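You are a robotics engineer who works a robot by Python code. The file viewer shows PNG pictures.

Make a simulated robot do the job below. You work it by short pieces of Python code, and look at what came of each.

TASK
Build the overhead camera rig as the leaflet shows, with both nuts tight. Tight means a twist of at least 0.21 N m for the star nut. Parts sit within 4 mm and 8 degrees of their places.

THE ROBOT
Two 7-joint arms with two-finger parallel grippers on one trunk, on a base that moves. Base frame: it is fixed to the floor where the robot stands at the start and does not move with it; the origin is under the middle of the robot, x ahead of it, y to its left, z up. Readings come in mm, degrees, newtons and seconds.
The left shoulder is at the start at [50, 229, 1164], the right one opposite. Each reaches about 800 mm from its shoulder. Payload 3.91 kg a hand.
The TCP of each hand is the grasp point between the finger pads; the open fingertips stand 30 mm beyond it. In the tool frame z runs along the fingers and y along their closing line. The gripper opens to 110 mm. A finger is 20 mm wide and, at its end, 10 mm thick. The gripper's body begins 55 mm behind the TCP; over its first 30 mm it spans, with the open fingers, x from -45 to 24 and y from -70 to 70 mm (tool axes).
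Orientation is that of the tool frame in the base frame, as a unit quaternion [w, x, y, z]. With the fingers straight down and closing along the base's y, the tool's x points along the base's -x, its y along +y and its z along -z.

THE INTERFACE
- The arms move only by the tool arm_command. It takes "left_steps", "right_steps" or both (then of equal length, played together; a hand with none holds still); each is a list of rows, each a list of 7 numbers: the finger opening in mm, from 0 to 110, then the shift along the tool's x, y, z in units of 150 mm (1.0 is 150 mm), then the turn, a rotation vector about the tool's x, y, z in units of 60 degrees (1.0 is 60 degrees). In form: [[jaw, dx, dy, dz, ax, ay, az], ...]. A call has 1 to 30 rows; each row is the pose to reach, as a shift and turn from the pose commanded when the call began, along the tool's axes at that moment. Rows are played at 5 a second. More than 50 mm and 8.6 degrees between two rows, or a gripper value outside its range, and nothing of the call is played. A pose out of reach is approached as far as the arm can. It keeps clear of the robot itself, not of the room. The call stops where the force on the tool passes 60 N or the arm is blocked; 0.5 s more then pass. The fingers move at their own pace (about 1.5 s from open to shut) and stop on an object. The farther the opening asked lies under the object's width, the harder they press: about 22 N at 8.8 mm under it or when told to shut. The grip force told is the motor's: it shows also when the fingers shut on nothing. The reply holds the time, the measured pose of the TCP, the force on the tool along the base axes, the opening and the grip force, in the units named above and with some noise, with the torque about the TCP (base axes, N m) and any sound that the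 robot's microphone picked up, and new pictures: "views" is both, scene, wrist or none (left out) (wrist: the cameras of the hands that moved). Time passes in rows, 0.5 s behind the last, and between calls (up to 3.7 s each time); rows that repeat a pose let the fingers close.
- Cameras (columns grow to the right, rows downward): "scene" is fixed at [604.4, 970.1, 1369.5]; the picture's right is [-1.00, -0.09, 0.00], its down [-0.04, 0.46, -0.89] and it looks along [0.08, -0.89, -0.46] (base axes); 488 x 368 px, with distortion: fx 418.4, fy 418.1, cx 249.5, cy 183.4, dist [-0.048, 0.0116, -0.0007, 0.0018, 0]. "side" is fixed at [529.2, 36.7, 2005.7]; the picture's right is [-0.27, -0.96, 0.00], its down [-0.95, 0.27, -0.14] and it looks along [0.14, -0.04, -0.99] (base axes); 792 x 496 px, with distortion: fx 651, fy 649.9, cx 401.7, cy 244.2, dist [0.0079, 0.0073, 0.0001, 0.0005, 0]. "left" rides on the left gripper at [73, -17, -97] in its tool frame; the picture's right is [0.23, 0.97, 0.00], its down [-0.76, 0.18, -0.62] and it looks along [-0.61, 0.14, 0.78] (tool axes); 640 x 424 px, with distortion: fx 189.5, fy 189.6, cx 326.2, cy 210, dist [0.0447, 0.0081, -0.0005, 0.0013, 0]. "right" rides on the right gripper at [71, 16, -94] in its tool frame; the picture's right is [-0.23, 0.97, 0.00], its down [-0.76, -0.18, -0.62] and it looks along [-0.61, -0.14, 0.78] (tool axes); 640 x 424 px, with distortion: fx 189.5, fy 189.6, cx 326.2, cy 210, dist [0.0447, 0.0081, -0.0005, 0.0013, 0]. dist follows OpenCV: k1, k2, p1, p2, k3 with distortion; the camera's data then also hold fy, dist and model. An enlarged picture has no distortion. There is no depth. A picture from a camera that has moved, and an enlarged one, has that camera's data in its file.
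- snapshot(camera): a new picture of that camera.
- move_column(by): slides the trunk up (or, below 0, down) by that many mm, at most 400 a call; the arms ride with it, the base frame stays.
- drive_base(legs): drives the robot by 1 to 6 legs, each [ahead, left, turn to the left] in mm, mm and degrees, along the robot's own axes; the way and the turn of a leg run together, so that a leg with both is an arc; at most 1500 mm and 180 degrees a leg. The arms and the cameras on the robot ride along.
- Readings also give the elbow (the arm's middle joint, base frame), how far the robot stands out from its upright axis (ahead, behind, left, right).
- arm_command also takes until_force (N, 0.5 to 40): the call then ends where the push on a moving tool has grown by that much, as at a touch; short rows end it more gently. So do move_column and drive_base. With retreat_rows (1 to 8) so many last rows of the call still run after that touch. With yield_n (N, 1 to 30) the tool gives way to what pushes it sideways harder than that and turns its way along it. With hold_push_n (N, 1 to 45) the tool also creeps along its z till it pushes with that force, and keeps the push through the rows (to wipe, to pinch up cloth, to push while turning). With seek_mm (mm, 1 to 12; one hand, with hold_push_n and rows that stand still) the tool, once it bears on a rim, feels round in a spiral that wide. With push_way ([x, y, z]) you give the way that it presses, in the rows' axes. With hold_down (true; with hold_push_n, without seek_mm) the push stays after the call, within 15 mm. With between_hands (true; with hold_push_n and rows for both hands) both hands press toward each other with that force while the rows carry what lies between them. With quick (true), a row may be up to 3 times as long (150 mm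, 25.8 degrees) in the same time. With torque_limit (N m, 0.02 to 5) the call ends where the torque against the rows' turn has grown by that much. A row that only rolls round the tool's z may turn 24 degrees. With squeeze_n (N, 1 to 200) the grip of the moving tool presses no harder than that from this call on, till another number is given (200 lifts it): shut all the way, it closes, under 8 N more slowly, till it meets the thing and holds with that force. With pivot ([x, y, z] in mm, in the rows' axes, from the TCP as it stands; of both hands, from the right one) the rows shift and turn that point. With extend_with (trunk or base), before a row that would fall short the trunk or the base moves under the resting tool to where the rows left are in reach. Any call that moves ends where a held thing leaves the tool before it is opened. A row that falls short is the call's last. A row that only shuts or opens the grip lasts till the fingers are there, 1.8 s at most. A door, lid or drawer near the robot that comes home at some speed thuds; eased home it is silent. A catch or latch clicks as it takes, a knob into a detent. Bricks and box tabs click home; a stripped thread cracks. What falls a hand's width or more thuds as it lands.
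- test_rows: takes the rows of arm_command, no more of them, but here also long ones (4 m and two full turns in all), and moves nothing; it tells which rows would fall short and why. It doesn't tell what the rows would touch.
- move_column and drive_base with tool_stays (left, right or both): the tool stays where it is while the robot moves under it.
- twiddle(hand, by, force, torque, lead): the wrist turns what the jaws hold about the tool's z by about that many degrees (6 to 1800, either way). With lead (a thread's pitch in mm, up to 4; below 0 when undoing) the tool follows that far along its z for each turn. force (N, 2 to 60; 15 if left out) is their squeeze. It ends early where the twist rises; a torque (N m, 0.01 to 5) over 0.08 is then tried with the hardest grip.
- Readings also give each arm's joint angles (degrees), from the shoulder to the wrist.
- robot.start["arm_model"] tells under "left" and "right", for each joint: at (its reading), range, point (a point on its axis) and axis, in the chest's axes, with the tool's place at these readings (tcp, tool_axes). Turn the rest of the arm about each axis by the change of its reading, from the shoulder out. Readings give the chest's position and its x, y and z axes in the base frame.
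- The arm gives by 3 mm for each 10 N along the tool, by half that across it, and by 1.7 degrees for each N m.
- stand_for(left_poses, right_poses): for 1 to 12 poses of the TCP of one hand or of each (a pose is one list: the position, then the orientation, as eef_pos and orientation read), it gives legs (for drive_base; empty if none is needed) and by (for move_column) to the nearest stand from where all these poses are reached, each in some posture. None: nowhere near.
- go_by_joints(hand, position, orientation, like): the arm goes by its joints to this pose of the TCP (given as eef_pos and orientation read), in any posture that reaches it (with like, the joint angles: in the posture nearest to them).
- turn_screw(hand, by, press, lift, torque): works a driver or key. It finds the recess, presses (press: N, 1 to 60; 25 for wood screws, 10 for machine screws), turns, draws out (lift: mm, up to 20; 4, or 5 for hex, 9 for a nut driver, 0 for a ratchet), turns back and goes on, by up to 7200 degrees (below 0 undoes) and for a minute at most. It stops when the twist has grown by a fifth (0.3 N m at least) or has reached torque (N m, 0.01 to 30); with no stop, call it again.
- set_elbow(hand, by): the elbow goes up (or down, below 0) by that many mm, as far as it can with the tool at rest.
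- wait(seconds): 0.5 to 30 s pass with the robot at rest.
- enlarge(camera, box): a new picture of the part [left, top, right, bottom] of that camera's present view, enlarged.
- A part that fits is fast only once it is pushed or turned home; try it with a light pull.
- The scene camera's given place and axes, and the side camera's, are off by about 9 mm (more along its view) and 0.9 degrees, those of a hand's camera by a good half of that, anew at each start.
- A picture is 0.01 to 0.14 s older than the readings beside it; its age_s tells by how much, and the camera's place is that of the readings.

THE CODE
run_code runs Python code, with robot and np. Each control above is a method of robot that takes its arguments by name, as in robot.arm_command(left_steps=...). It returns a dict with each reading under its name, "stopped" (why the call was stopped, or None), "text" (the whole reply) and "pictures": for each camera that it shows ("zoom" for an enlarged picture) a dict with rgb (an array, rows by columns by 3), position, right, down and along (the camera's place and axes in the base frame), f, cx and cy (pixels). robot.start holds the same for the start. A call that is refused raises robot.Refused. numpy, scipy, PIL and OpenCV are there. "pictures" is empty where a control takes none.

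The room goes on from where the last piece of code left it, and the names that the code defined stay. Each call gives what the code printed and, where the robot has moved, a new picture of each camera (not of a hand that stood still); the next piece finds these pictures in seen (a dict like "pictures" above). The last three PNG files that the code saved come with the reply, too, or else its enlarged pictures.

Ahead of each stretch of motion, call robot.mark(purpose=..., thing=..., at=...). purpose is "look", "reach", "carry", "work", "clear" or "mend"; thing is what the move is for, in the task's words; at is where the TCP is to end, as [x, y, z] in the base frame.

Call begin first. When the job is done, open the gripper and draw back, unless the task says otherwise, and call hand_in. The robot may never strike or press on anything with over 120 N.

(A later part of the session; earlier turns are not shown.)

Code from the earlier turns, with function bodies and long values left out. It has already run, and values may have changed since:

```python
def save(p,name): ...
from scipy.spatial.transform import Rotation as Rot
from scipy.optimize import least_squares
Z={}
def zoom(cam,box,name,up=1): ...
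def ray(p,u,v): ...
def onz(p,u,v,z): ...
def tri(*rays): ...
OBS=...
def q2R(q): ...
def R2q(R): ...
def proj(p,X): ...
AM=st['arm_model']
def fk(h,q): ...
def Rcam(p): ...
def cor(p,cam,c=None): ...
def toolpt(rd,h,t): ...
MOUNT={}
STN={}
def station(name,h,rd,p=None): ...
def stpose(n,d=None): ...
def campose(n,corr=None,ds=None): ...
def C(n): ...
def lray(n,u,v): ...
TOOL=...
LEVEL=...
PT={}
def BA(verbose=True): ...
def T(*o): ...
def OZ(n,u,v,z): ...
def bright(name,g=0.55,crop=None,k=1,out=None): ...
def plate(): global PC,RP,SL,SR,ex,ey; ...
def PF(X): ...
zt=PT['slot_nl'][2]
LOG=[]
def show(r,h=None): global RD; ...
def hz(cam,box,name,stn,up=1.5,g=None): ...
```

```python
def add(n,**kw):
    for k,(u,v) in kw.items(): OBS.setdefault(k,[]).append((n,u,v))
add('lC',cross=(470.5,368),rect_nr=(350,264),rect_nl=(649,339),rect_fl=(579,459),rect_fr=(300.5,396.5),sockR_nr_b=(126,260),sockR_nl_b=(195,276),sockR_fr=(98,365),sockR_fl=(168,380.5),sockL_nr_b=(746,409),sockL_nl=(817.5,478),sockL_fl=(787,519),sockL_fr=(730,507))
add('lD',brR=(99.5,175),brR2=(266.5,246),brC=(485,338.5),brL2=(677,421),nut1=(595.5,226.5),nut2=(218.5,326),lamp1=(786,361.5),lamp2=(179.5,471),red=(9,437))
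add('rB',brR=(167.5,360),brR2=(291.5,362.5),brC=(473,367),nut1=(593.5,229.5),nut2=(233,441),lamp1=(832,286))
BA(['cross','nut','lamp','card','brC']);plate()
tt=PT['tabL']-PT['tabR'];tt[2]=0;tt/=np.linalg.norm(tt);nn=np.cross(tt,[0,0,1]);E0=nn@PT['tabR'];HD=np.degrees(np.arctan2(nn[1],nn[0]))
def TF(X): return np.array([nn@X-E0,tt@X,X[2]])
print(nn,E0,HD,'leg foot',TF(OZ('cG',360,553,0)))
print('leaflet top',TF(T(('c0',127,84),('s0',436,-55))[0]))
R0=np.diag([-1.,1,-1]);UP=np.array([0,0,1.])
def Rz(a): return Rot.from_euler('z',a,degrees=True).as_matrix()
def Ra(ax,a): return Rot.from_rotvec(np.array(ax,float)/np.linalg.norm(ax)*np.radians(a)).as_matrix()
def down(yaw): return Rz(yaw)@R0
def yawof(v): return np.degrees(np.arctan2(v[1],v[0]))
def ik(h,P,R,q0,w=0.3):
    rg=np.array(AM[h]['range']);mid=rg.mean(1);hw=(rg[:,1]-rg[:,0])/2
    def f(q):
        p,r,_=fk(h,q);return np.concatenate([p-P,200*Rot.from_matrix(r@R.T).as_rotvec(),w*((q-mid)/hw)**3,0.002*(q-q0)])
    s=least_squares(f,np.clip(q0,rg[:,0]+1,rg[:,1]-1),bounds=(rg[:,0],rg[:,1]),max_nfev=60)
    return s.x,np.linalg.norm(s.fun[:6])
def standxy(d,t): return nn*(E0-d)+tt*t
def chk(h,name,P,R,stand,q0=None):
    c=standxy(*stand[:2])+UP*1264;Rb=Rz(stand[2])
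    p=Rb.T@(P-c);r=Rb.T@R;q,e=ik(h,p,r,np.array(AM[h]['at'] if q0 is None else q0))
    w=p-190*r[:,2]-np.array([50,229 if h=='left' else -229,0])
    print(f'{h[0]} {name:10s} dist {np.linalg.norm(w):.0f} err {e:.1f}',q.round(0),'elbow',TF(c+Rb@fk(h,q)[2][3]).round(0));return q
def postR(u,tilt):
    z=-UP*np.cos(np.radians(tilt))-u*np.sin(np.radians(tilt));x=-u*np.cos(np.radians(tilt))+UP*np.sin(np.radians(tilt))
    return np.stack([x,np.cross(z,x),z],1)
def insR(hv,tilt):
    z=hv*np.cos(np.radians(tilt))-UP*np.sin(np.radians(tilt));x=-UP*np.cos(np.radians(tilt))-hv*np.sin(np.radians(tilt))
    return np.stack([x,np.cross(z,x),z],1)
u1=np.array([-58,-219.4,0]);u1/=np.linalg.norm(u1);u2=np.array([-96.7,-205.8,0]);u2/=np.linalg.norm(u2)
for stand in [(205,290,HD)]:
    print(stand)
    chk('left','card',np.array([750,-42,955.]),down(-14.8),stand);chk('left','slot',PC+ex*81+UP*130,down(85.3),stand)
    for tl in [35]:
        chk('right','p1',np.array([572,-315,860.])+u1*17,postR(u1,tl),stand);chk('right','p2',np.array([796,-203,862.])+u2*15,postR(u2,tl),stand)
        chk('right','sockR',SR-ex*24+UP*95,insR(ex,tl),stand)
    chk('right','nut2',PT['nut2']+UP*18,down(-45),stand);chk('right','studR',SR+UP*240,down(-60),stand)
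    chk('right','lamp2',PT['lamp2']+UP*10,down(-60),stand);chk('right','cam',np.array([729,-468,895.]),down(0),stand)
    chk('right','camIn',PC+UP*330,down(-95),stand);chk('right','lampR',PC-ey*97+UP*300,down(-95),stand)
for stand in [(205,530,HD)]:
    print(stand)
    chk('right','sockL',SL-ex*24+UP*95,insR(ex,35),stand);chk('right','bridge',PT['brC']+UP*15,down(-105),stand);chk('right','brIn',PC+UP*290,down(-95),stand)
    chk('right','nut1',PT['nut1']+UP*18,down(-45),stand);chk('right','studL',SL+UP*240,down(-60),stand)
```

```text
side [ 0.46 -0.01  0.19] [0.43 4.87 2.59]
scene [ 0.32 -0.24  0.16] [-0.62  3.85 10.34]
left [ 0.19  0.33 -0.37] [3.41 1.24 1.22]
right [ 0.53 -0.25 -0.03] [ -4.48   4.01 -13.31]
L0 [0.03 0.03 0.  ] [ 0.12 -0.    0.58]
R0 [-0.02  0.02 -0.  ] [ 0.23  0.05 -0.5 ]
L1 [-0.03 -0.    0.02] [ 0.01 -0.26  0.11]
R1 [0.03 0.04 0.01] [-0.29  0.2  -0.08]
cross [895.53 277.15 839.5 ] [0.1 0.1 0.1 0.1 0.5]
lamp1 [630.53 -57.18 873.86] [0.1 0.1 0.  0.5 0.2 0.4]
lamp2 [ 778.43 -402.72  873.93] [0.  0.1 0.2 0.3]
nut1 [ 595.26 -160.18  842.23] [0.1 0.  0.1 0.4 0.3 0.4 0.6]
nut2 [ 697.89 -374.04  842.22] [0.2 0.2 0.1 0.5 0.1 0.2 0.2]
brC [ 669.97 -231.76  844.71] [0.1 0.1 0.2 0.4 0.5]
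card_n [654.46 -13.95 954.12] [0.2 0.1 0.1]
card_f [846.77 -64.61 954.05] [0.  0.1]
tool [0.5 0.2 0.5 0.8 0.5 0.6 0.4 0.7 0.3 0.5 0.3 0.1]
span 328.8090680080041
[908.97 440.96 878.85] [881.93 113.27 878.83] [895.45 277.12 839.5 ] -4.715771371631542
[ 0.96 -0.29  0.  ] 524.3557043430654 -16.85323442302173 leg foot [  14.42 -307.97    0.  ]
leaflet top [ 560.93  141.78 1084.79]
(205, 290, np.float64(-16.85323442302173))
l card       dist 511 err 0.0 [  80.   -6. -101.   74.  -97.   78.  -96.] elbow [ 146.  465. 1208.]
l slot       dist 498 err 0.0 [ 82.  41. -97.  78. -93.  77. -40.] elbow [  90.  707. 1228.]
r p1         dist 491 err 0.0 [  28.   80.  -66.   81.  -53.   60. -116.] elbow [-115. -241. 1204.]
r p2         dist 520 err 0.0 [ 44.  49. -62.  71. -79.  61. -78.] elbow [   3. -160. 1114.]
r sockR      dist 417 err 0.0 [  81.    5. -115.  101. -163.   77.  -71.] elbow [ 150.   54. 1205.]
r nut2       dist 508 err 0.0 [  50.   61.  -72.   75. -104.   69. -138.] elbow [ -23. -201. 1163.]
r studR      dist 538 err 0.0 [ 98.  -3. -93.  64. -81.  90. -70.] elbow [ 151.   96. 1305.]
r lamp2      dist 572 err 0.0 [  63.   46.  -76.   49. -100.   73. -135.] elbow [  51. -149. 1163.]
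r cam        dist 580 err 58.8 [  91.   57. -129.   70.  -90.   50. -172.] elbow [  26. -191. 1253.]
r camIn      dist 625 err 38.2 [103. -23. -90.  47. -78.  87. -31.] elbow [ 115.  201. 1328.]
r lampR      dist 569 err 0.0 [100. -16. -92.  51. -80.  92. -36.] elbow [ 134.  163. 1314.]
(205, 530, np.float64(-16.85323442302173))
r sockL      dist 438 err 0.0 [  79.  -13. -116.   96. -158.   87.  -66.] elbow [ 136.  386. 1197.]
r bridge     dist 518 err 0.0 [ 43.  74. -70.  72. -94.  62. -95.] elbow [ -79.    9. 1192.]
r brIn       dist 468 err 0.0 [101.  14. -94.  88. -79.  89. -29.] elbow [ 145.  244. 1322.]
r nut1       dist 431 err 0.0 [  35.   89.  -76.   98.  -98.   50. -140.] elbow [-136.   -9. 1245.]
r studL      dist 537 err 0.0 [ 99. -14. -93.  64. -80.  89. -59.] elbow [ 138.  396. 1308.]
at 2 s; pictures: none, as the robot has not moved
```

```python
from scipy.spatial.transform import Slerp
CUR={}
def est(h,r,p=None):
    Ps=[np.array(r[h+'_eef_pos'],float)];Rs=[q2R(r[h+'_orientation'])]
    if p is not None:
        R2=Rcam(p)@MOUNT[h][1].T;Ps.append(p['position']-R2@MOUNT[h][0]);Rs.append(R2)
    return np.mean(Ps,0),Rot.from_matrix(Rs).mean().as_matrix()
for h in ['left','right']: CUR[h]=est(h,RD,seen[h])+(110.,)
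def ang(A,B): return np.degrees(np.linalg.norm(Rot.from_matrix(A.T@B).as_rotvec()))
def path(start,wps,step=42,astep=8,blend=40,n=None,ease=True):
    W=[start]+list(wps);L=[max(np.linalg.norm(b[0]-a[0])/step,ang(a[1],b[1])/astep,1e-3) for a,b in zip(W,W[1:])]
    s=np.concatenate([[0],np.cumsum(L)]);N=600;ts=np.linspace(0,s[-1],N)
    Pw=np.array([w[0] for w in W]);P=np.stack([np.interp(ts,s,Pw[:,i]) for i in range(3)],1)
    for i in range(1,len(W)-1):
        la=np.linalg.norm(Pw[i]-Pw[i-1])+1e-6;lb=np.linalg.norm(Pw[i+1]-Pw[i])+1e-6
        fa=min(blend/la,.5);fb=min(blend/lb,.5);ta=s[i]-fa*L[i-1];tb=s[i]+fb*L[i]
        A=Pw[i]+(Pw[i-1]-Pw[i])*fa;B=Pw[i]+(Pw[i+1]-Pw[i])*fb;m=(ts>ta)&(ts<tb);w=np.interp(ts[m],[ta,s[i],tb],[0,.5,1])[:,None]
        P[m]=(1-w)**2*A+2*w*(1-w)*Pw[i]+w*w*B
    Rr=Slerp(s,Rot.from_matrix([w[1] for w in W]))(np.clip(ts,0,s[-1]))
    d=np.maximum(np.linalg.norm(np.diff(P,axis=0),axis=1)/step,np.degrees((Rr[:-1].inv()*Rr[1:]).magnitude())/astep)+1e-9
    c=np.concatenate([[0],np.cumsum(d)])
    def prof(n):
        v=np.ones(n)
        if ease and n>=3: v[0]=.5;v[-1]=.35
        if ease and n>=5: v[-2]=.7
        return v
    if n is None:
        n=1
        while prof(n).sum()<c[-1]: n+=1
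    k=np.cumsum(prof(n));k=k/k[-1]*c[-1];t=np.clip(np.interp(k,c,ts),0,s[-1])
    Ro=Slerp(s,Rot.from_matrix([w[1] for w in W]))(t).as_matrix()
    out=[]
    for ti,R in zip(t,Ro):
        seg=min(max(np.searchsorted(s,ti-1e-9),1),len(W)-1)
        out.append((np.array([np.interp(ti,ts,P[:,i]) for i in range(3)]),R,W[seg][2]))
    return out
def rows(start,ps):
    P0,R0_=start[:2]
    return [[float(j)]+(R0_.T@(P-P0)/150).tolist()+(np.degrees(Rot.from_matrix(R0_.T@R).as_rotvec())/60).tolist() for P,R,j in ps]
def test(h,wps,start=None,**kw):
    ps=path(start or CUR[h],wps,**kw)
    if len(ps)>30: ps=path(start or CUR[h],wps,n=30,**kw)
    print('test',h,robot.test_rows(**{h+'_steps':rows(start or CUR[h],ps)})['text'])
def atstand(h,stand):
    b=RD['robot x, y, heading'];Rd=Rz(stand[2]-b[2])
    return (standxy(*stand[:2])+Rd@(CUR[h][0]-np.array([b[0],b[1],0])),Rd@CUR[h][1],CUR[h][2])
ST1=(205,295,HD)
sl=atstand('left',ST1);sr=atstand('right',ST1);print(sl[0],TF(sl[0]),sr[0],TF(sr[0]))
cardP=np.array([750,-41.6,955.]);slotP=PC+ex*81+UP*130
test('left',[(cardP+UP*70,down(-14.8),30),(cardP,down(-14.8),30),(cardP+UP*90,down(-14.8),30),(slotP+UP*70,down(85.3),30),(slotP,down(85.3),30)],start=sl)
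g1=np.array([572,-315,860.])+u1*17;g2=np.array([796,-203,862.])+u2*15;iR=SR-ex*24+UP*95
test('right',[(g1+UP*80,postR(u1,35),50),(g1,postR(u1,35),50),(g1+UP*120,postR(u1,35),50),(np.array([700,-100,1130]),insR(ex,35),50),(iR+UP*100,insR(ex,35),50),(iR,insR(ex,35),50)],start=sr)
test('right',[(g2+UP*80,postR(u2,35),50),(g2,postR(u2,35),50)],start=sr)
def pose(P,R): return list(map(float,P))+R2q(R)
print(robot.stand_for(left_poses=[pose(cardP,down(-14.8)),pose(slotP,down(85.3))],right_poses=[pose(g1,postR(u1,35)),pose(g2,postR(u2,35)),pose(iR,insR(ex,35))])['text'],standxy(205,295))
```

```text
[ 919.96  204.18 1221.24] [ 296.89  462.12 1221.24] [ 653.06 -134.1  1173.12] [ 139.54   60.99 1173.12]
test left every row is in reach
test right right hand would fall short: row 20, 21, 22, 23, 24, 25, 26 (row 20: joint 4 at its end (1 is at the shoulder); short by 28.0 mm and 12.0 degrees; another posture of the arm reaches the last pose; with extend_with the robot looks for a place from which the rows are in reach)
test right every row is in reach
legs: None
by: None [391.17 189.74   0.  ]
at 2 s; pictures: scene, side
```

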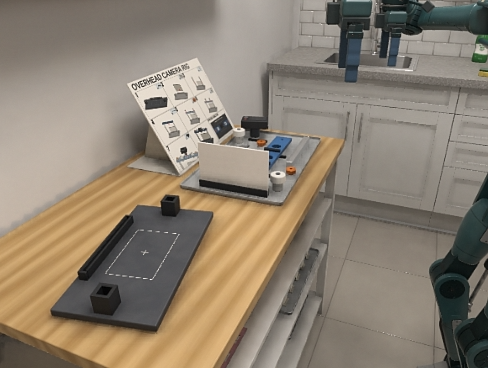

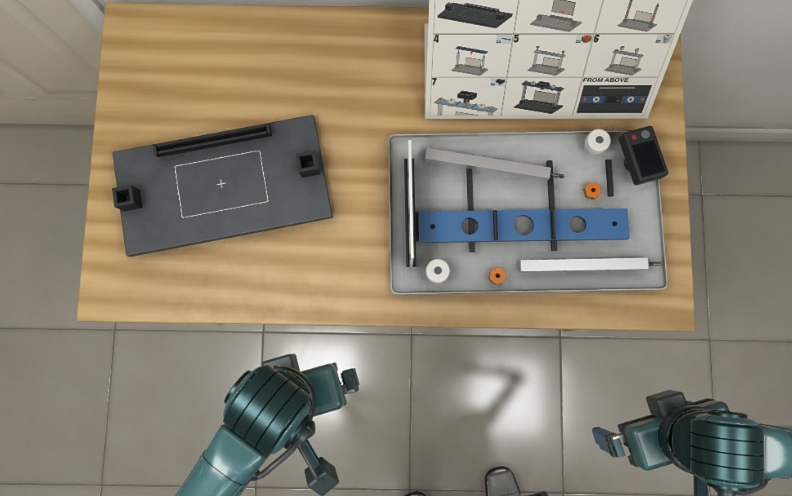

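```python
for d in [250,330,400,450,520,600]:
    X=nn*(E0+d)+tt*230+UP*1000
    r=robot.stand_for(left_poses=[pose(X,down(85))]);print(d,r['text'].replace('\n',' | '))
test('right',[(g1+UP*80,postR(u1,35),50),(g1,postR(u1,35),50),(g1+UP*120,postR(u1,35),50),(np.array([800,-60,1130]),insR(ex,35),50),(iR+UP*100,insR(ex,35),50),(iR,insR(ex,35),50)],start=sr)
```

```text
250 legs: [[225.0, 0.0, 0.0], [0.0, 0.0, -30.0]] | by: 0.0
330 legs: [[225.0, 0.0, 0.0], [0.0, 0.0, -60.0]] | by: 0.0
400 legs: [[225.0, 0.0, 0.0], [0.0, 0.0, -60.0]] | by: 0.0
450 legs: [[300.0, 225.0, 0.0], [0.0, 0.0, -90.0]] | by: 0.0
520 legs: None | by: None
600 legs: None | by: None
test right every row is in reach
at 2 s; pictures: scene, side
```

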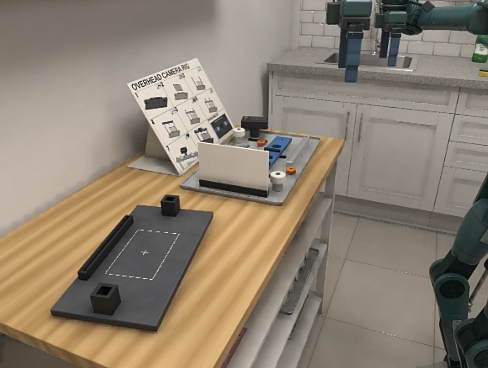

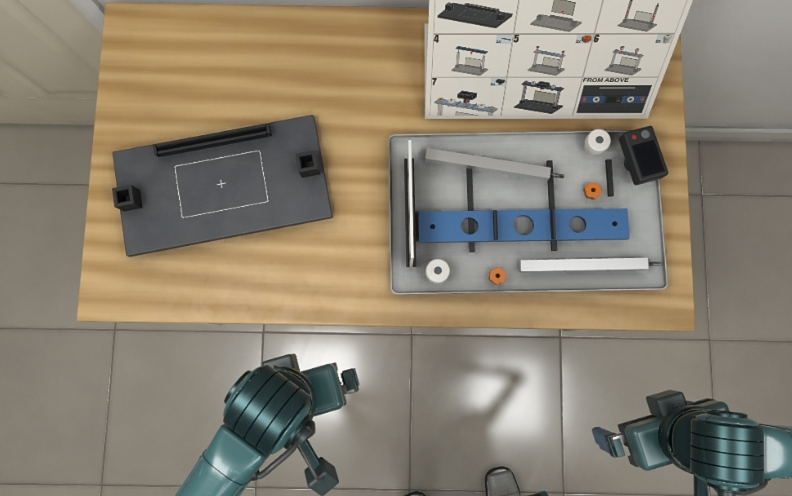

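```python
for t0 in [0,150,300]:
  for d in [280,310,340,370,400]:
    XL=nn*(E0+d)+tt*(t0+229)+UP*1060;XR=nn*(E0+d)+tt*(t0-229)+UP*1060
    r=robot.stand_for(left_poses=[pose(XL,down(85))],right_poses=[pose(XR,down(-95))]);L=r['legs']
    print(t0,d,L,r['by'],None if not L or isinstance(L,str) else TF(np.array([L[0][0]+1.4,L[0][1]+1.2,0])))
```

```text
0 280 [[225.0, 0.0, 0.0], [0.0, 0.0, -15.0]] 0.0 [-308.03   66.79    0.  ]
0 310 [[225.0, 0.0, 0.0], [0.0, 0.0, -15.0]] 0.0 [-308.03   66.79    0.  ]
0 340 None None None
0 370 None None None
0 400 None None None
150 280 [[225.0, 0.0, 0.0], [0.0, 0.0, -15.0]] 0.0 [-308.03   66.79    0.  ]
150 310 None None None
150 340 None None None
150 370 None None None
150 400 None None None
300 280 [[300.0, 225.0, 0.0], [0.0, 0.0, -15.0]] 0.0 [-301.48  303.87    0.  ]
300 310 [[300.0, 225.0, 0.0], [0.0, 0.0, -15.0]] 0.0 [-301.48  303.87    0.  ]
300 340 None None None
300 370 None None None
300 400 None None None
at 2 s; pictures: scene, side
```

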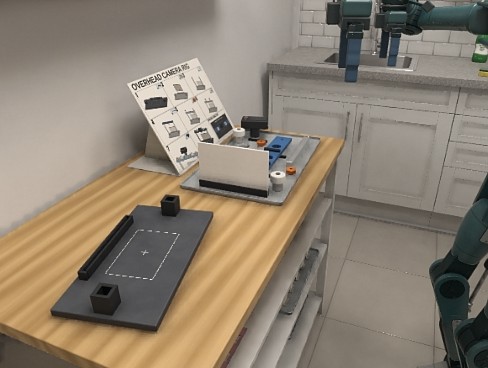

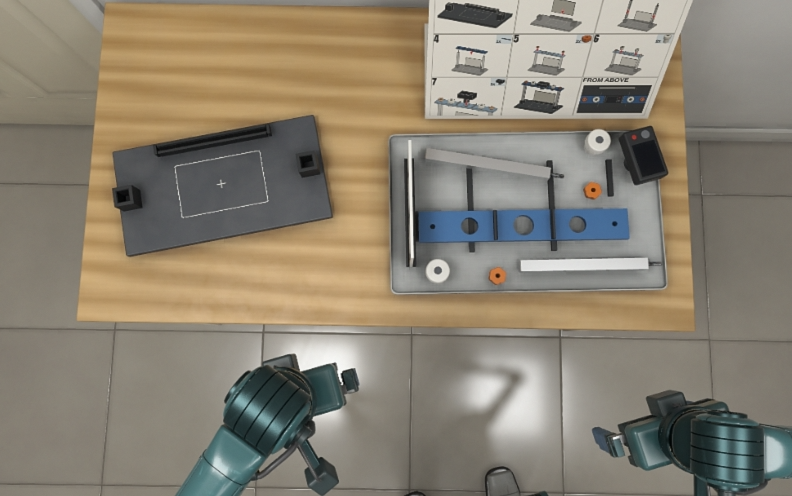

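```python
def stsh(ts,phi,d=312):
    a=np.radians(phi);return (d,ts-(50*np.sin(a)-229*np.cos(a)),HD+phi)
for stand in [stsh(205,45)]:
    print(stand)
    q=chk('right','card',cardP,down(-14.8),stand);chk('right','card2',cardP,down(165.2),stand,q0=[60,50,-70,90,-80,70,0]);chk('right','slot',slotP,down(-94.7),stand)
    for tl in [25,35]:
        chk('right','p1',g1,postR(u1,tl),stand);chk('right','p2',g2,postR(u2,tl),stand)
        chk('right','sockR',SR-ex*24+UP*95,insR(ex,tl),stand);chk('right','sockRup',SR-ex*24+UP*170,insR(ex,tl),stand);chk('right','sockL',SL-ex*24+UP*95,insR(ex,tl),stand)
    chk('right','bridge',PT['brC']+UP*15,down(-105),stand);chk('right','brIn',PC+UP*290,down(-95),stand)
    chk('right','nut1',PT['nut1']+UP*18,down(-80),stand);chk('right','studL',SL+UP*240,down(-60),stand)
    chk('right','nut2',PT['nut2']+UP*18,down(-80),stand);chk('right','studR',SR+UP*240,down(-60),stand)
    chk('right','lamp2',PT['lamp2']+UP*10,down(-60),stand);chk('right','cam',np.array([729,-468,895.]),down(180),stand,q0=[60,50,-70,90,-80,70,0])
    chk('right','camIn',PC+UP*330,down(85),stand,q0=[90,10,-90,60,-80,90,120]);chk('right','lampL',PC+ey*97+UP*300,down(-95),stand)
ST1=stsh(205,45);sr=atstand('right',ST1);print(sr[0],TF(sr[0]))
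test('right',[(cardP+UP*70,down(-14.8),30),(cardP,down(-14.8),30),(cardP+UP*90,down(-14.8),30),(slotP+UP*70,down(-94.7),30),(slotP,down(-94.7),30),(slotP+UP*70,down(-94.7),30),(g1+UP*80,postR(u1,35),50),(g1,postR(u1,35),50)],start=sr)
iL=SL-ex*24+UP*95
for g,u,i in [(g1,u1,iL),(g2,u2,iR)]:
    test('right',[(g+UP*80,postR(u,35),50),(g,postR(u,35),50),(g+UP*120,postR(u,35),50),(np.array([830,-60,1100]),insR(Rz(-20)@ex,35),50),(np.array([900,110,1080]),insR(ex,35),50),(i+UP*70,insR(ex,35),50),(i,insR(ex,35),50)],start=sr)
```

```text
(312, np.float64(331.572113832392), np.float64(28.14676557697827))
r card       dist 343 err 0.0 [  46.  104.  -78.  119.  -97.   58. -119.] elbow [  74.  -38. 1308.]
r card2      dist 343 err 0.0 [ 43. 105. -76. 119. -96.  57.  61.] elbow [  75.  -37. 1311.]
r slot       dist 569 err 0.0 [ 77.  33. -84.  51. -98.  82. -39.] elbow [ 179.  286. 1204.]
r p1         dist 547 err 0.0 [ 101.  132. -138.   60.  -52.   67. -133.] elbow [ -83. -100. 1212.]
r p2         dist 529 err 0.0 [  28.   95.  -94.   68.   -4.   42. -121.] elbow [ 101.  -18. 1271.]
r sockR      dist 319 err 37.0 [ 101.   53. -147.  123. -164.   88.  -44.] elbow [ 194.  173. 1286.]
r sockRup    dist 276 err 23.1 [ 116.   65. -147.  133. -164.   86.  -58.] elbow [ 175.  103. 1309.]
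r sockL      dist 507 err 0.0 [  83.    7. -122.   76. -151.   87.  -55.] elbow [ 116.  408. 1217.]
r p1         dist 578 err 0.0 [ -64.   79.  -47.   46.   38.   78. -172.] elbow [  58.  -50. 1220.]
r p2         dist 548 err 0.0 [  16.   92.  -90.   60.   15.   53. -135.] elbow [ 107.  -12. 1253.]
r sockR      dist 314 err 15.9 [ 105.   62. -147.  125. -164.   76.  -54.] elbow [ 184.  123. 1289.]
r sockRup    dist 278 err 0.0 [  93.   79. -118.  134. -164.   80.  -75.] elbow [ 152.   46. 1258.]
r sockL      dist 503 err 0.0 [  83.   10. -115.   77. -145.   83.  -62.] elbow [ 128.  394. 1219.]
r bridge     dist 435 err 0.0 [ 26. 107. -99.  97. -61.  19. -80.] elbow [  74.  -33. 1329.]
r brIn       dist 490 err 0.0 [ 98.  44. -93.  81. -84.  94. -19.] elbow [ 193.  231. 1298.]
r nut1       dist 350 err 0.0 [  35.  112. -112.  118. -122.   17.  -47.] elbow [  49.  -48. 1340.]
r studL      dist 586 err 0.0 [ 95.  10. -91.  41. -87.  93. -61.] elbow [ 126.  400. 1290.]
r nut2       dist 557 err 0.0 [  23.   95. -108.   56.   -8.   39. -157.] elbow [  98.  -21. 1271.]
r studR      dist 434 err 0.0 [ 81.  70. -71.  97. -92. 101. -65.] elbow [ 174.   91. 1252.]
r lamp2      dist 611 err 0.0 [   7.   75.  -46.   11.  -54.   69. -171.] elbow [ 112.   14. 1172.]
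r cam        dist 638 err 19.4 [   3.   77. -120.    8.   29.   66.  -65.] elbow [  91.  -10. 1175.]
r camIn      dist 496 err 0.0 [ 111.   42. -107.   79.  -74.   91.  159.] elbow [ 183.  232. 1348.]
r lampL      dist 544 err 0.0 [ 99.  25. -94.  62. -83.  94. -20.] elbow [ 168.  327. 1308.]
[ 713.55  211.96 1173.12] [  97.09  409.73 1173.12]
test right every row is in reach
test right every row is in reach
test right right hand would fall short: row 29, 30 (row 29: joint 3, 5 at its end (1 is at the shoulder); short by 34.0 mm and 1.0 degrees; another posture of the arm reaches the last pose; with extend_with the robot looks for a place from which the rows are in reach)
at 2 s; pictures: scene, side
```

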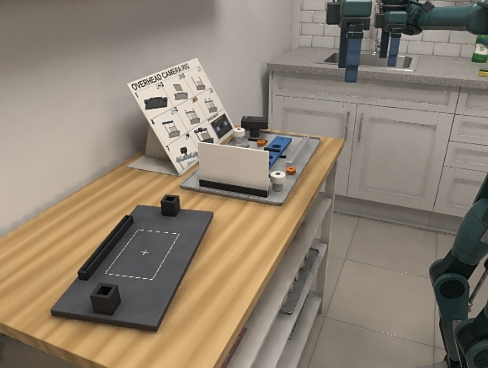

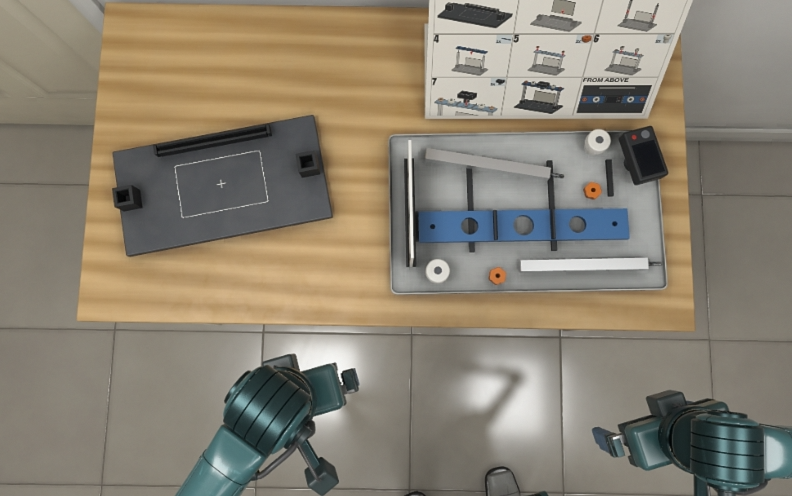

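```python
def legto(stand):
    b=RD['robot x, y, heading'];d=Rz(-b[2])@(standxy(*stand[:2])-np.array([b[0],b[1],0]));th=np.radians(stand[2]-b[2])
    if abs(th)<1e-3: return [float(d[0]),float(d[1]),0.]
    V=np.array([[np.sin(th),np.cos(th)-1],[1-np.cos(th),np.sin(th)]])/th;a=np.linalg.solve(V,d[:2]);return [float(a[0]),float(a[1]),float(np.degrees(th))]
ST1=stsh(215,42,308);leg=legto(ST1);print(ST1,standxy(*ST1[:2]),leg)
robot.mark(purpose='reach',thing='backdrop card',at=[750,-42,955])
r=show(robot.drive_base(legs=[leg]))
```

```text
(308, np.float64(351.7236347163804), np.float64(25.14676557697827)) [309.04 273.89   0.  ] [362.6744201566309, 200.46085427650578, 25.04676557697827]
time_s: 4.5 | left_eef_pos: [688.7, 648.5, 1222.4] | left_orientation: [0.001, -0.223, 0.975, 0.001] | left_ft_force: [0.2, -0.1, 0.4] | left_wrist_torque: [-0.04, -0.01, 0.03] | left_finger_gap: 110.0 | left_finger_force: 0.1 | left_joint angles: [108.3, 33.9, -90.3, 83.8, -75.8, 101.3, -128.6] | left_elbow: [413.8, 756.8, 1346.2] | right_eef_pos: [720.8, 218.9, 1172.4] | right_orientation: [-0.001, -0.222, 0.975, 0.0] | right_ft_force: [0.8, 0.1, -0.1] | right_wrist_torque: [-0.01, -0.03, 0.02] | right_finger_gap: 109.9 | right_finger_force: 0.1 | right_joint angles: [76.5, 56.3, -52.9, 126.1, -80.5, 115.2, -110.5] | right_elbow: [726.3, -51.2, 1231.8] | trunk travel left (down, up): [-484.0, 19.0] | robot x, y, heading: [307.3, 279.3, 25.7] | stands out: [550.0, 295.0, 447.0, 548.0] | chest position: [308.2, 278.9, 1264.6]
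at 4 s; pictures: scene, right, left, side
```

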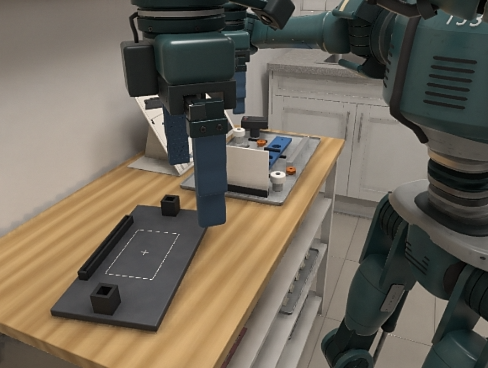

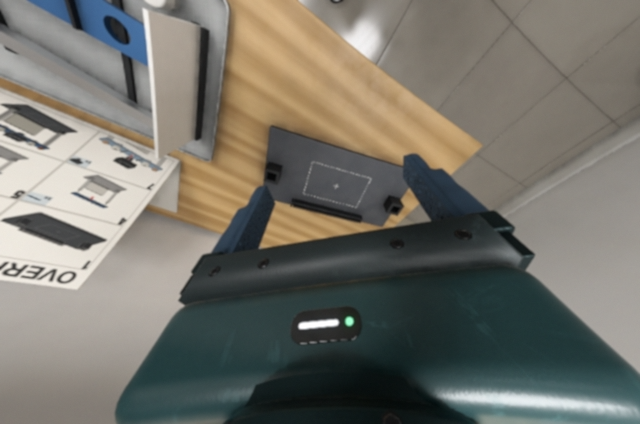

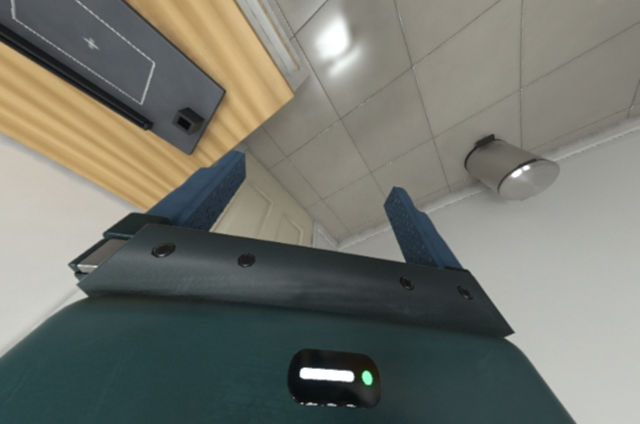

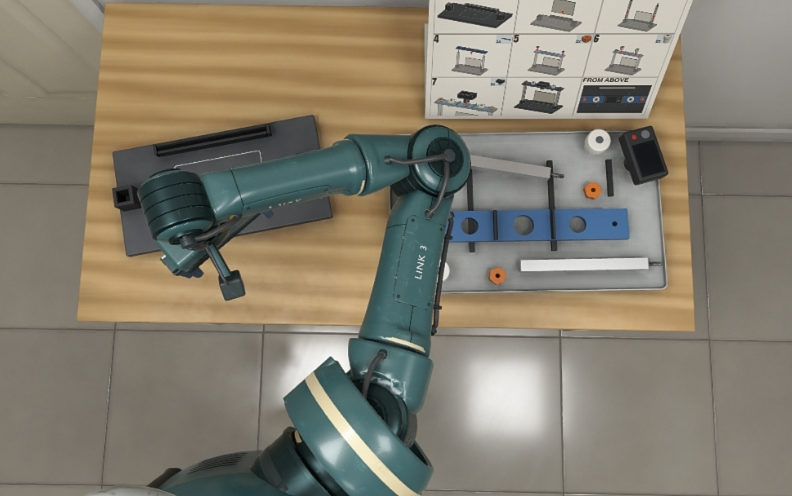

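```python
DIFF=[]
def note_st(name,h,r,p):
    station(name,h,r,p)
    R2=Rcam(p)@MOUNT[h][1].T;P2=p['position']-R2@MOUNT[h][0]
    Pf=np.array(r['chest axes']).T@fk(h,r[h+'_joint angles'])[0]+r['chest position']
    STN[name].update(Pr=np.array(r[h+'_eef_pos']),Pc=P2,Pf=Pf,Rc=R2,Rr=q2R(r[h+'_orientation']))
    print(name,'read',np.array(r[h+'_eef_pos']),'cam',P2,'fk',Pf,'dang %.2f'%ang(R2,q2R(r[h+'_orientation'])))
note_st('L2','left',RD,seen['left']);note_st('R2','right',RD,seen['right'])
hz('right',[255,115,425,235],'rC','R2',g=0.7);hz('left',[40,0,240,160],'lE','L2',g=0.7);zoom('scene',[140,85,270,235],'cI',2);bright('cI',0.7)
```

```text
L2 read [ 688.7  648.5 1222.4] cam [ 686.96  648.26 1222.45] fk [ 688.76  649.39 1223.24] dang 0.18
R2 read [ 720.8  218.9 1172.4] cam [ 719.64  221.01 1174.79] fk [ 720.78  220.11 1173.83] dang 0.13
at 4 s; pictures: rC.png, lE.png, cI.png
```

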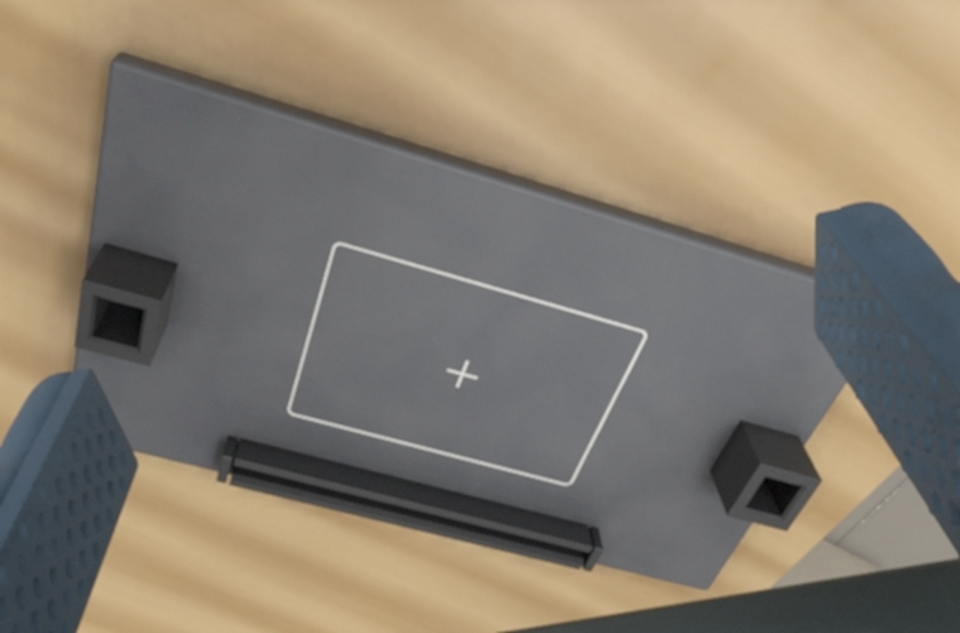

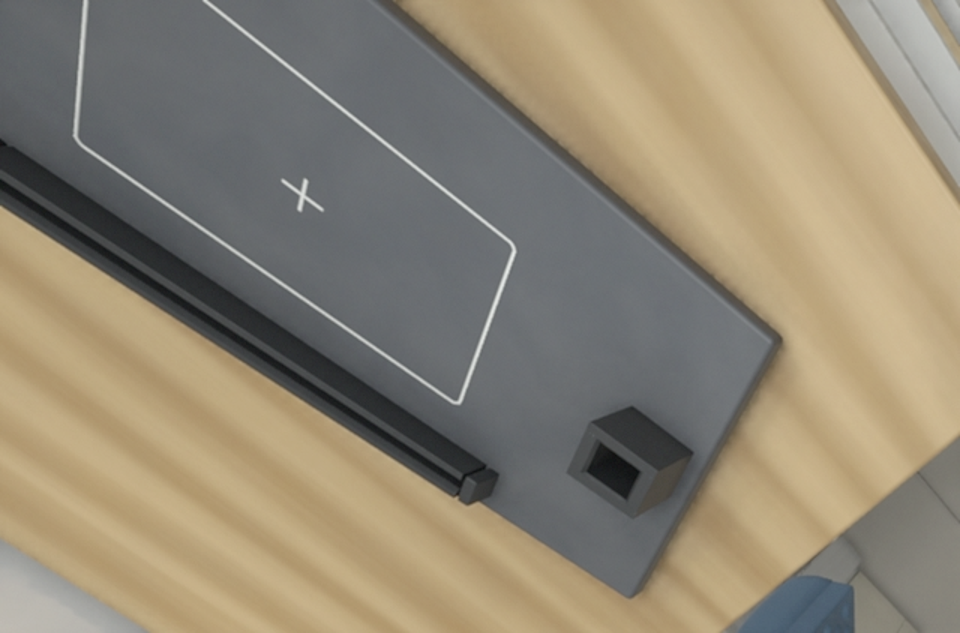

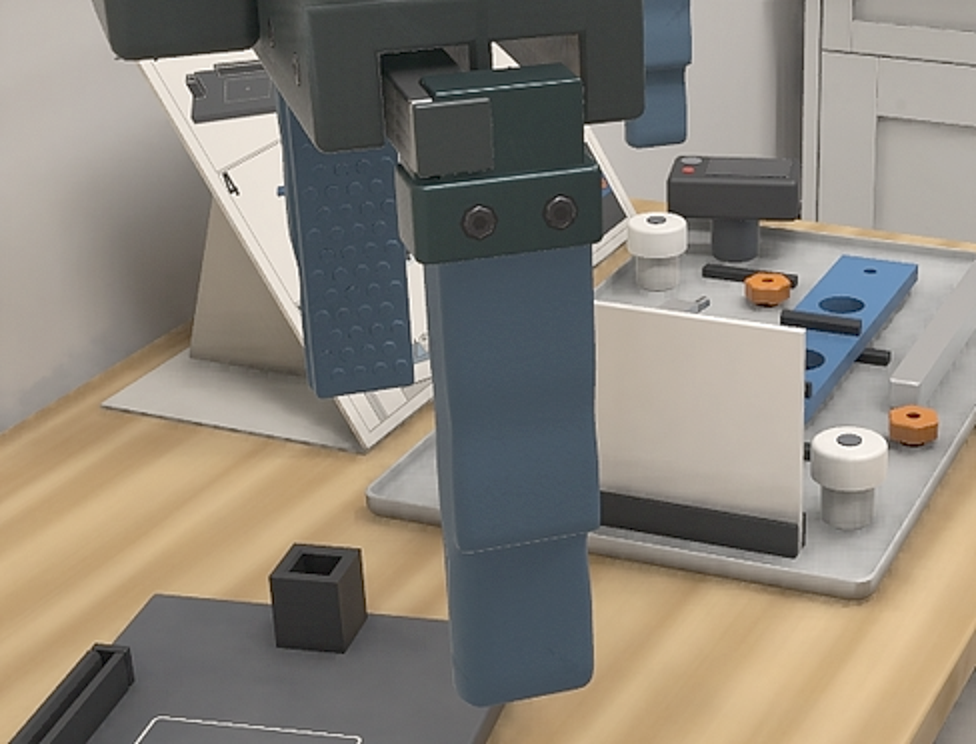

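```python
add('rC',cross=(462,374),rect_nr=(337,244.5),rect_nl=(645.5,333.5),rect_fl=(570,483.5),rect_fr=(290,411.5),sockR_nr_b=(104,243),sockR_nl_b=(178,263),sockR_fr=(76,347),sockR_fl=(149,364),sockL_nr_b=(743,420),sockL_nl=(821,480),sockL_fl=(786,530),sockL_fr=(728,515.5))
add('lE',cross=(302.5,195),rect_nl=(514,248),rect_fl=(459,403),rect_fr=(76,138),sockL_nr_b=(632,406),sockL_nl_b=(693,453.5),sockL_fl=(633,519),sockL_fr=(567,473))
TOOL+=[('cI',531,699,'L2',(0,64.5,29.7),0.6),('cI',366,392.5,'L2',(0,-55.5,29.7),0.6),('cI',662,145.5,'R2',(0,64.5,29.7),0.7)]
BA(['cross','nut','lamp','card','brC']);plate()
NST=[3]
def upd(h,r,cmd=None):
    p=r['pictures'].get(h);P,R=est(h,r,p)
    if p is not None:
        nm=h[0].upper()+str(NST[0]);NST[0]+=1;note_st(nm,h,r,p);LAST[h]=nm
    if cmd is not None and r['stopped'] is None:
        print('  vs cmd',P-cmd[0],'%.2f'%ang(R,cmd[1]));CUR[h]=cmd
    else: CUR[h]=(P,R,CUR[h][2] if cmd is None else cmd[2])
    ACT[h]=(P,R)
LAST={};ACT={}
def go(wps,h='right',views='wrist',hold=0,pk={},**kw):
    ps=path(CUR[h],wps,**pk);ps+= [ps[-1]]*hold
    assert len(ps)<=30,len(ps)
    r=robot.arm_command(**{h+'_steps':rows(CUR[h],ps)},views=views,**kw);print(len(ps),'rows; stopped:',r['stopped']);show(r,h);upd(h,r,ps[-1]);return r
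for h,n in [('left','L2'),('right','R2')]:
    s=STN[n];CUR[h]=((s['Pr']+s['Pc']+s['Pf'])/3,s['R'],110.)
zc=PT['card_n'][2];cc=[OZ(*a,zc) for a in [('sD',173.5,358.5),('sD',192,358),('sC',157.5,98.5),('sC',175,98)]]
cardP=np.mean(cc,0);cyaw=yawof(cc[2]+cc[3]-cc[0]-cc[1]);print(cardP,cyaw)
park=(np.array([308,279,0])+Rz(25.7)@np.array([300,380,1020.]),down(25.7+30),110)
pr=path(CUR['right'],[(cardP+UP*60,down(cyaw),30)]);pl=path(CUR['left'],[park],n=len(pr),step=48)
print(len(pr),robot.test_rows(left_steps=rows(CUR['left'],pl),right_steps=rows(CUR['right'],pr))['text'],max(np.linalg.norm(np.diff([p[0] for p in pl],axis=0),axis=1)))
```

```text
side [ 0.48 -0.01  0.19] [-0.15  4.23 -0.3 ]
scene [ 0.29 -0.25  0.14] [-1.69  4.38  6.37]
left [ 0.2   0.34 -0.37] [3.46 1.33 0.98]
right [ 0.59 -0.38 -0.04] [ -4.14   4.28 -14.18]
L0 [0.05 0.01 0.02] [0.37 0.27 0.38]
R0 [-0.03  0.02  0.  ] [ 0.29 -0.06 -0.67]
L1 [-0.   -0.04  0.04] [ 0.17 -0.01  0.21]
R1 [0.04 0.02 0.02] [-0.16  0.26 -0.05]
L2 [-0.08  0.02 -0.03] [ 0.05 -0.14  0.05]
R2 [-0.04  0.02 -0.02] [-0.73 -0.35  0.12]
cross [897.57 278.31 838.06] [0.1 0.1 0.1 0.1 0.5 0.4 0.1]
lamp1 [631.5  -57.3  872.62] [0.1 0.1 0.  0.4 0.3 0.4]
lamp2 [ 780.06 -404.14  872.61] [0.  0.  0.2 0.3]
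nut1 [ 596.1  -160.67  840.86] [0.  0.  0.1 0.3 0.3 0.3 0.5]
nut2 [ 699.2  -375.37  840.76] [0.2 0.2 0.1 0.5 0.1 0.2 0.2]
brC [ 671.15 -232.53  843.28] [0.1 0.1 0.2 0.4 0.5]
card_n [655.53 -13.86 953.27] [0.3 0.1 0.1]
card_f [848.62 -64.69 953.15] [0.  0.1]
tool [0.5 0.2 0.6 0.7 0.5 0.7 0.4 0.8 0.3 0.5 0.5 0.3 0.2 0.3 0.4]
span 330.0026398040135
[911.06 442.73 877.55] [883.91 113.85 877.55] [897.48 278.29 838.06] -4.719709873013639
[751.62 -41.48 953.27] -14.762097740179609
9 every row is in reach 47.21311605387363
at 4 s; pictures: scene, side
```

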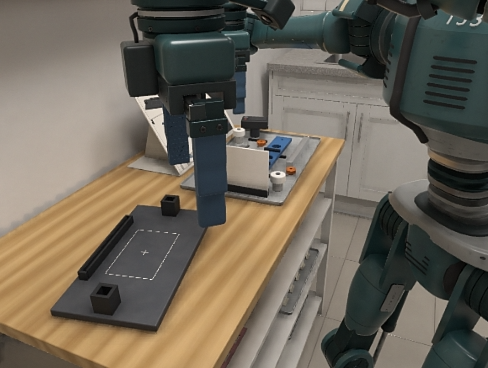

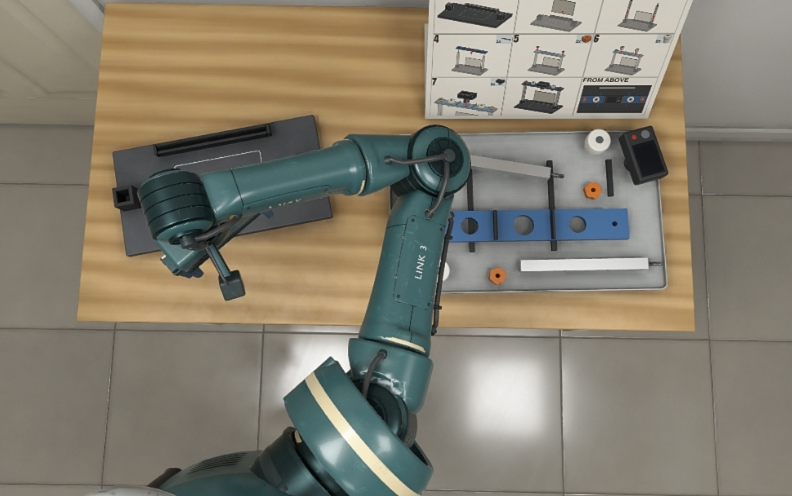

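```python
pr=path(CUR['right'],[(cardP+UP*50,down(cyaw),30)],n=10);pl=path(CUR['left'],[park],n=10,step=48)
robot.mark(purpose='reach',thing='backdrop card',at=cardP.tolist())
r=show(robot.arm_command(left_steps=rows(CUR['left'],pl),right_steps=rows(CUR['right'],pr),views='wrist'))
upd('left',r,pl[-1]);upd('right',r,pr[-1])
hz('right',[170,0,500,250],'rD',LAST['right']);zoom('scene',[185,105,285,180],'cJ',2)
```

```text
time_s: 6.9 | left_eef_pos: [412.1, 752.3, 1018.5] | left_orientation: [0.0, -0.465, 0.885, -0.001] | left_ft_force: [0.0, 0.2, 0.3] | left_wrist_torque: [0.03, -0.01, -0.01] | left_finger_gap: 110.0 | left_finger_force: 0.0 | left_joint angles: [89.3, 93.9, -101.5, 129.4, -97.6, 80.4, -114.3] | left_elbow: [115.2, 788.7, 1260.7] | right_eef_pos: [754.1, -41.0, 1002.1] | right_orientation: [0.0, 0.128, 0.992, -0.002] | right_ft_force: [0.3, 0.4, -0.2] | right_wrist_torque: [0.01, 0.0, 0.01] | right_finger_gap: 30.6 | right_finger_force: 0.1 | right_joint angles: [56.3, 107.6, -78.4, 120.6, -92.3, 67.4, -125.1] | right_elbow: [530.2, -203.6, 1308.2] | left joints allow a turn about the tool's z of: [50.0, -280.0] | right joints allow a turn about the tool's z of: [290.0, -40.0] | trunk travel left (down, up): [-484.0, 19.0] | robot x, y, heading: [307.6, 279.7, 25.7] | stands out: [347.0, 295.0, 602.0, 586.0] | chest position: [308.1, 278.0, 1264.2]
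L3 read [ 412.1  752.3 1018.5] cam [ 410.51  751.25 1018.16] fk [ 412.04  750.57 1018.47] dang 0.17
  vs cmd [-2.23  0.27 -1.67] 0.32
R4 read [ 754.1  -41.  1002.1] cam [ 754.82  -40.32 1005.02] fk [ 753.02  -41.95 1002.27] dang 0.19
  vs cmd [2.84 0.82 0.29] 0.15
at 7 s; pictures: scene, right, left, side, rD.png, cJ.png
```

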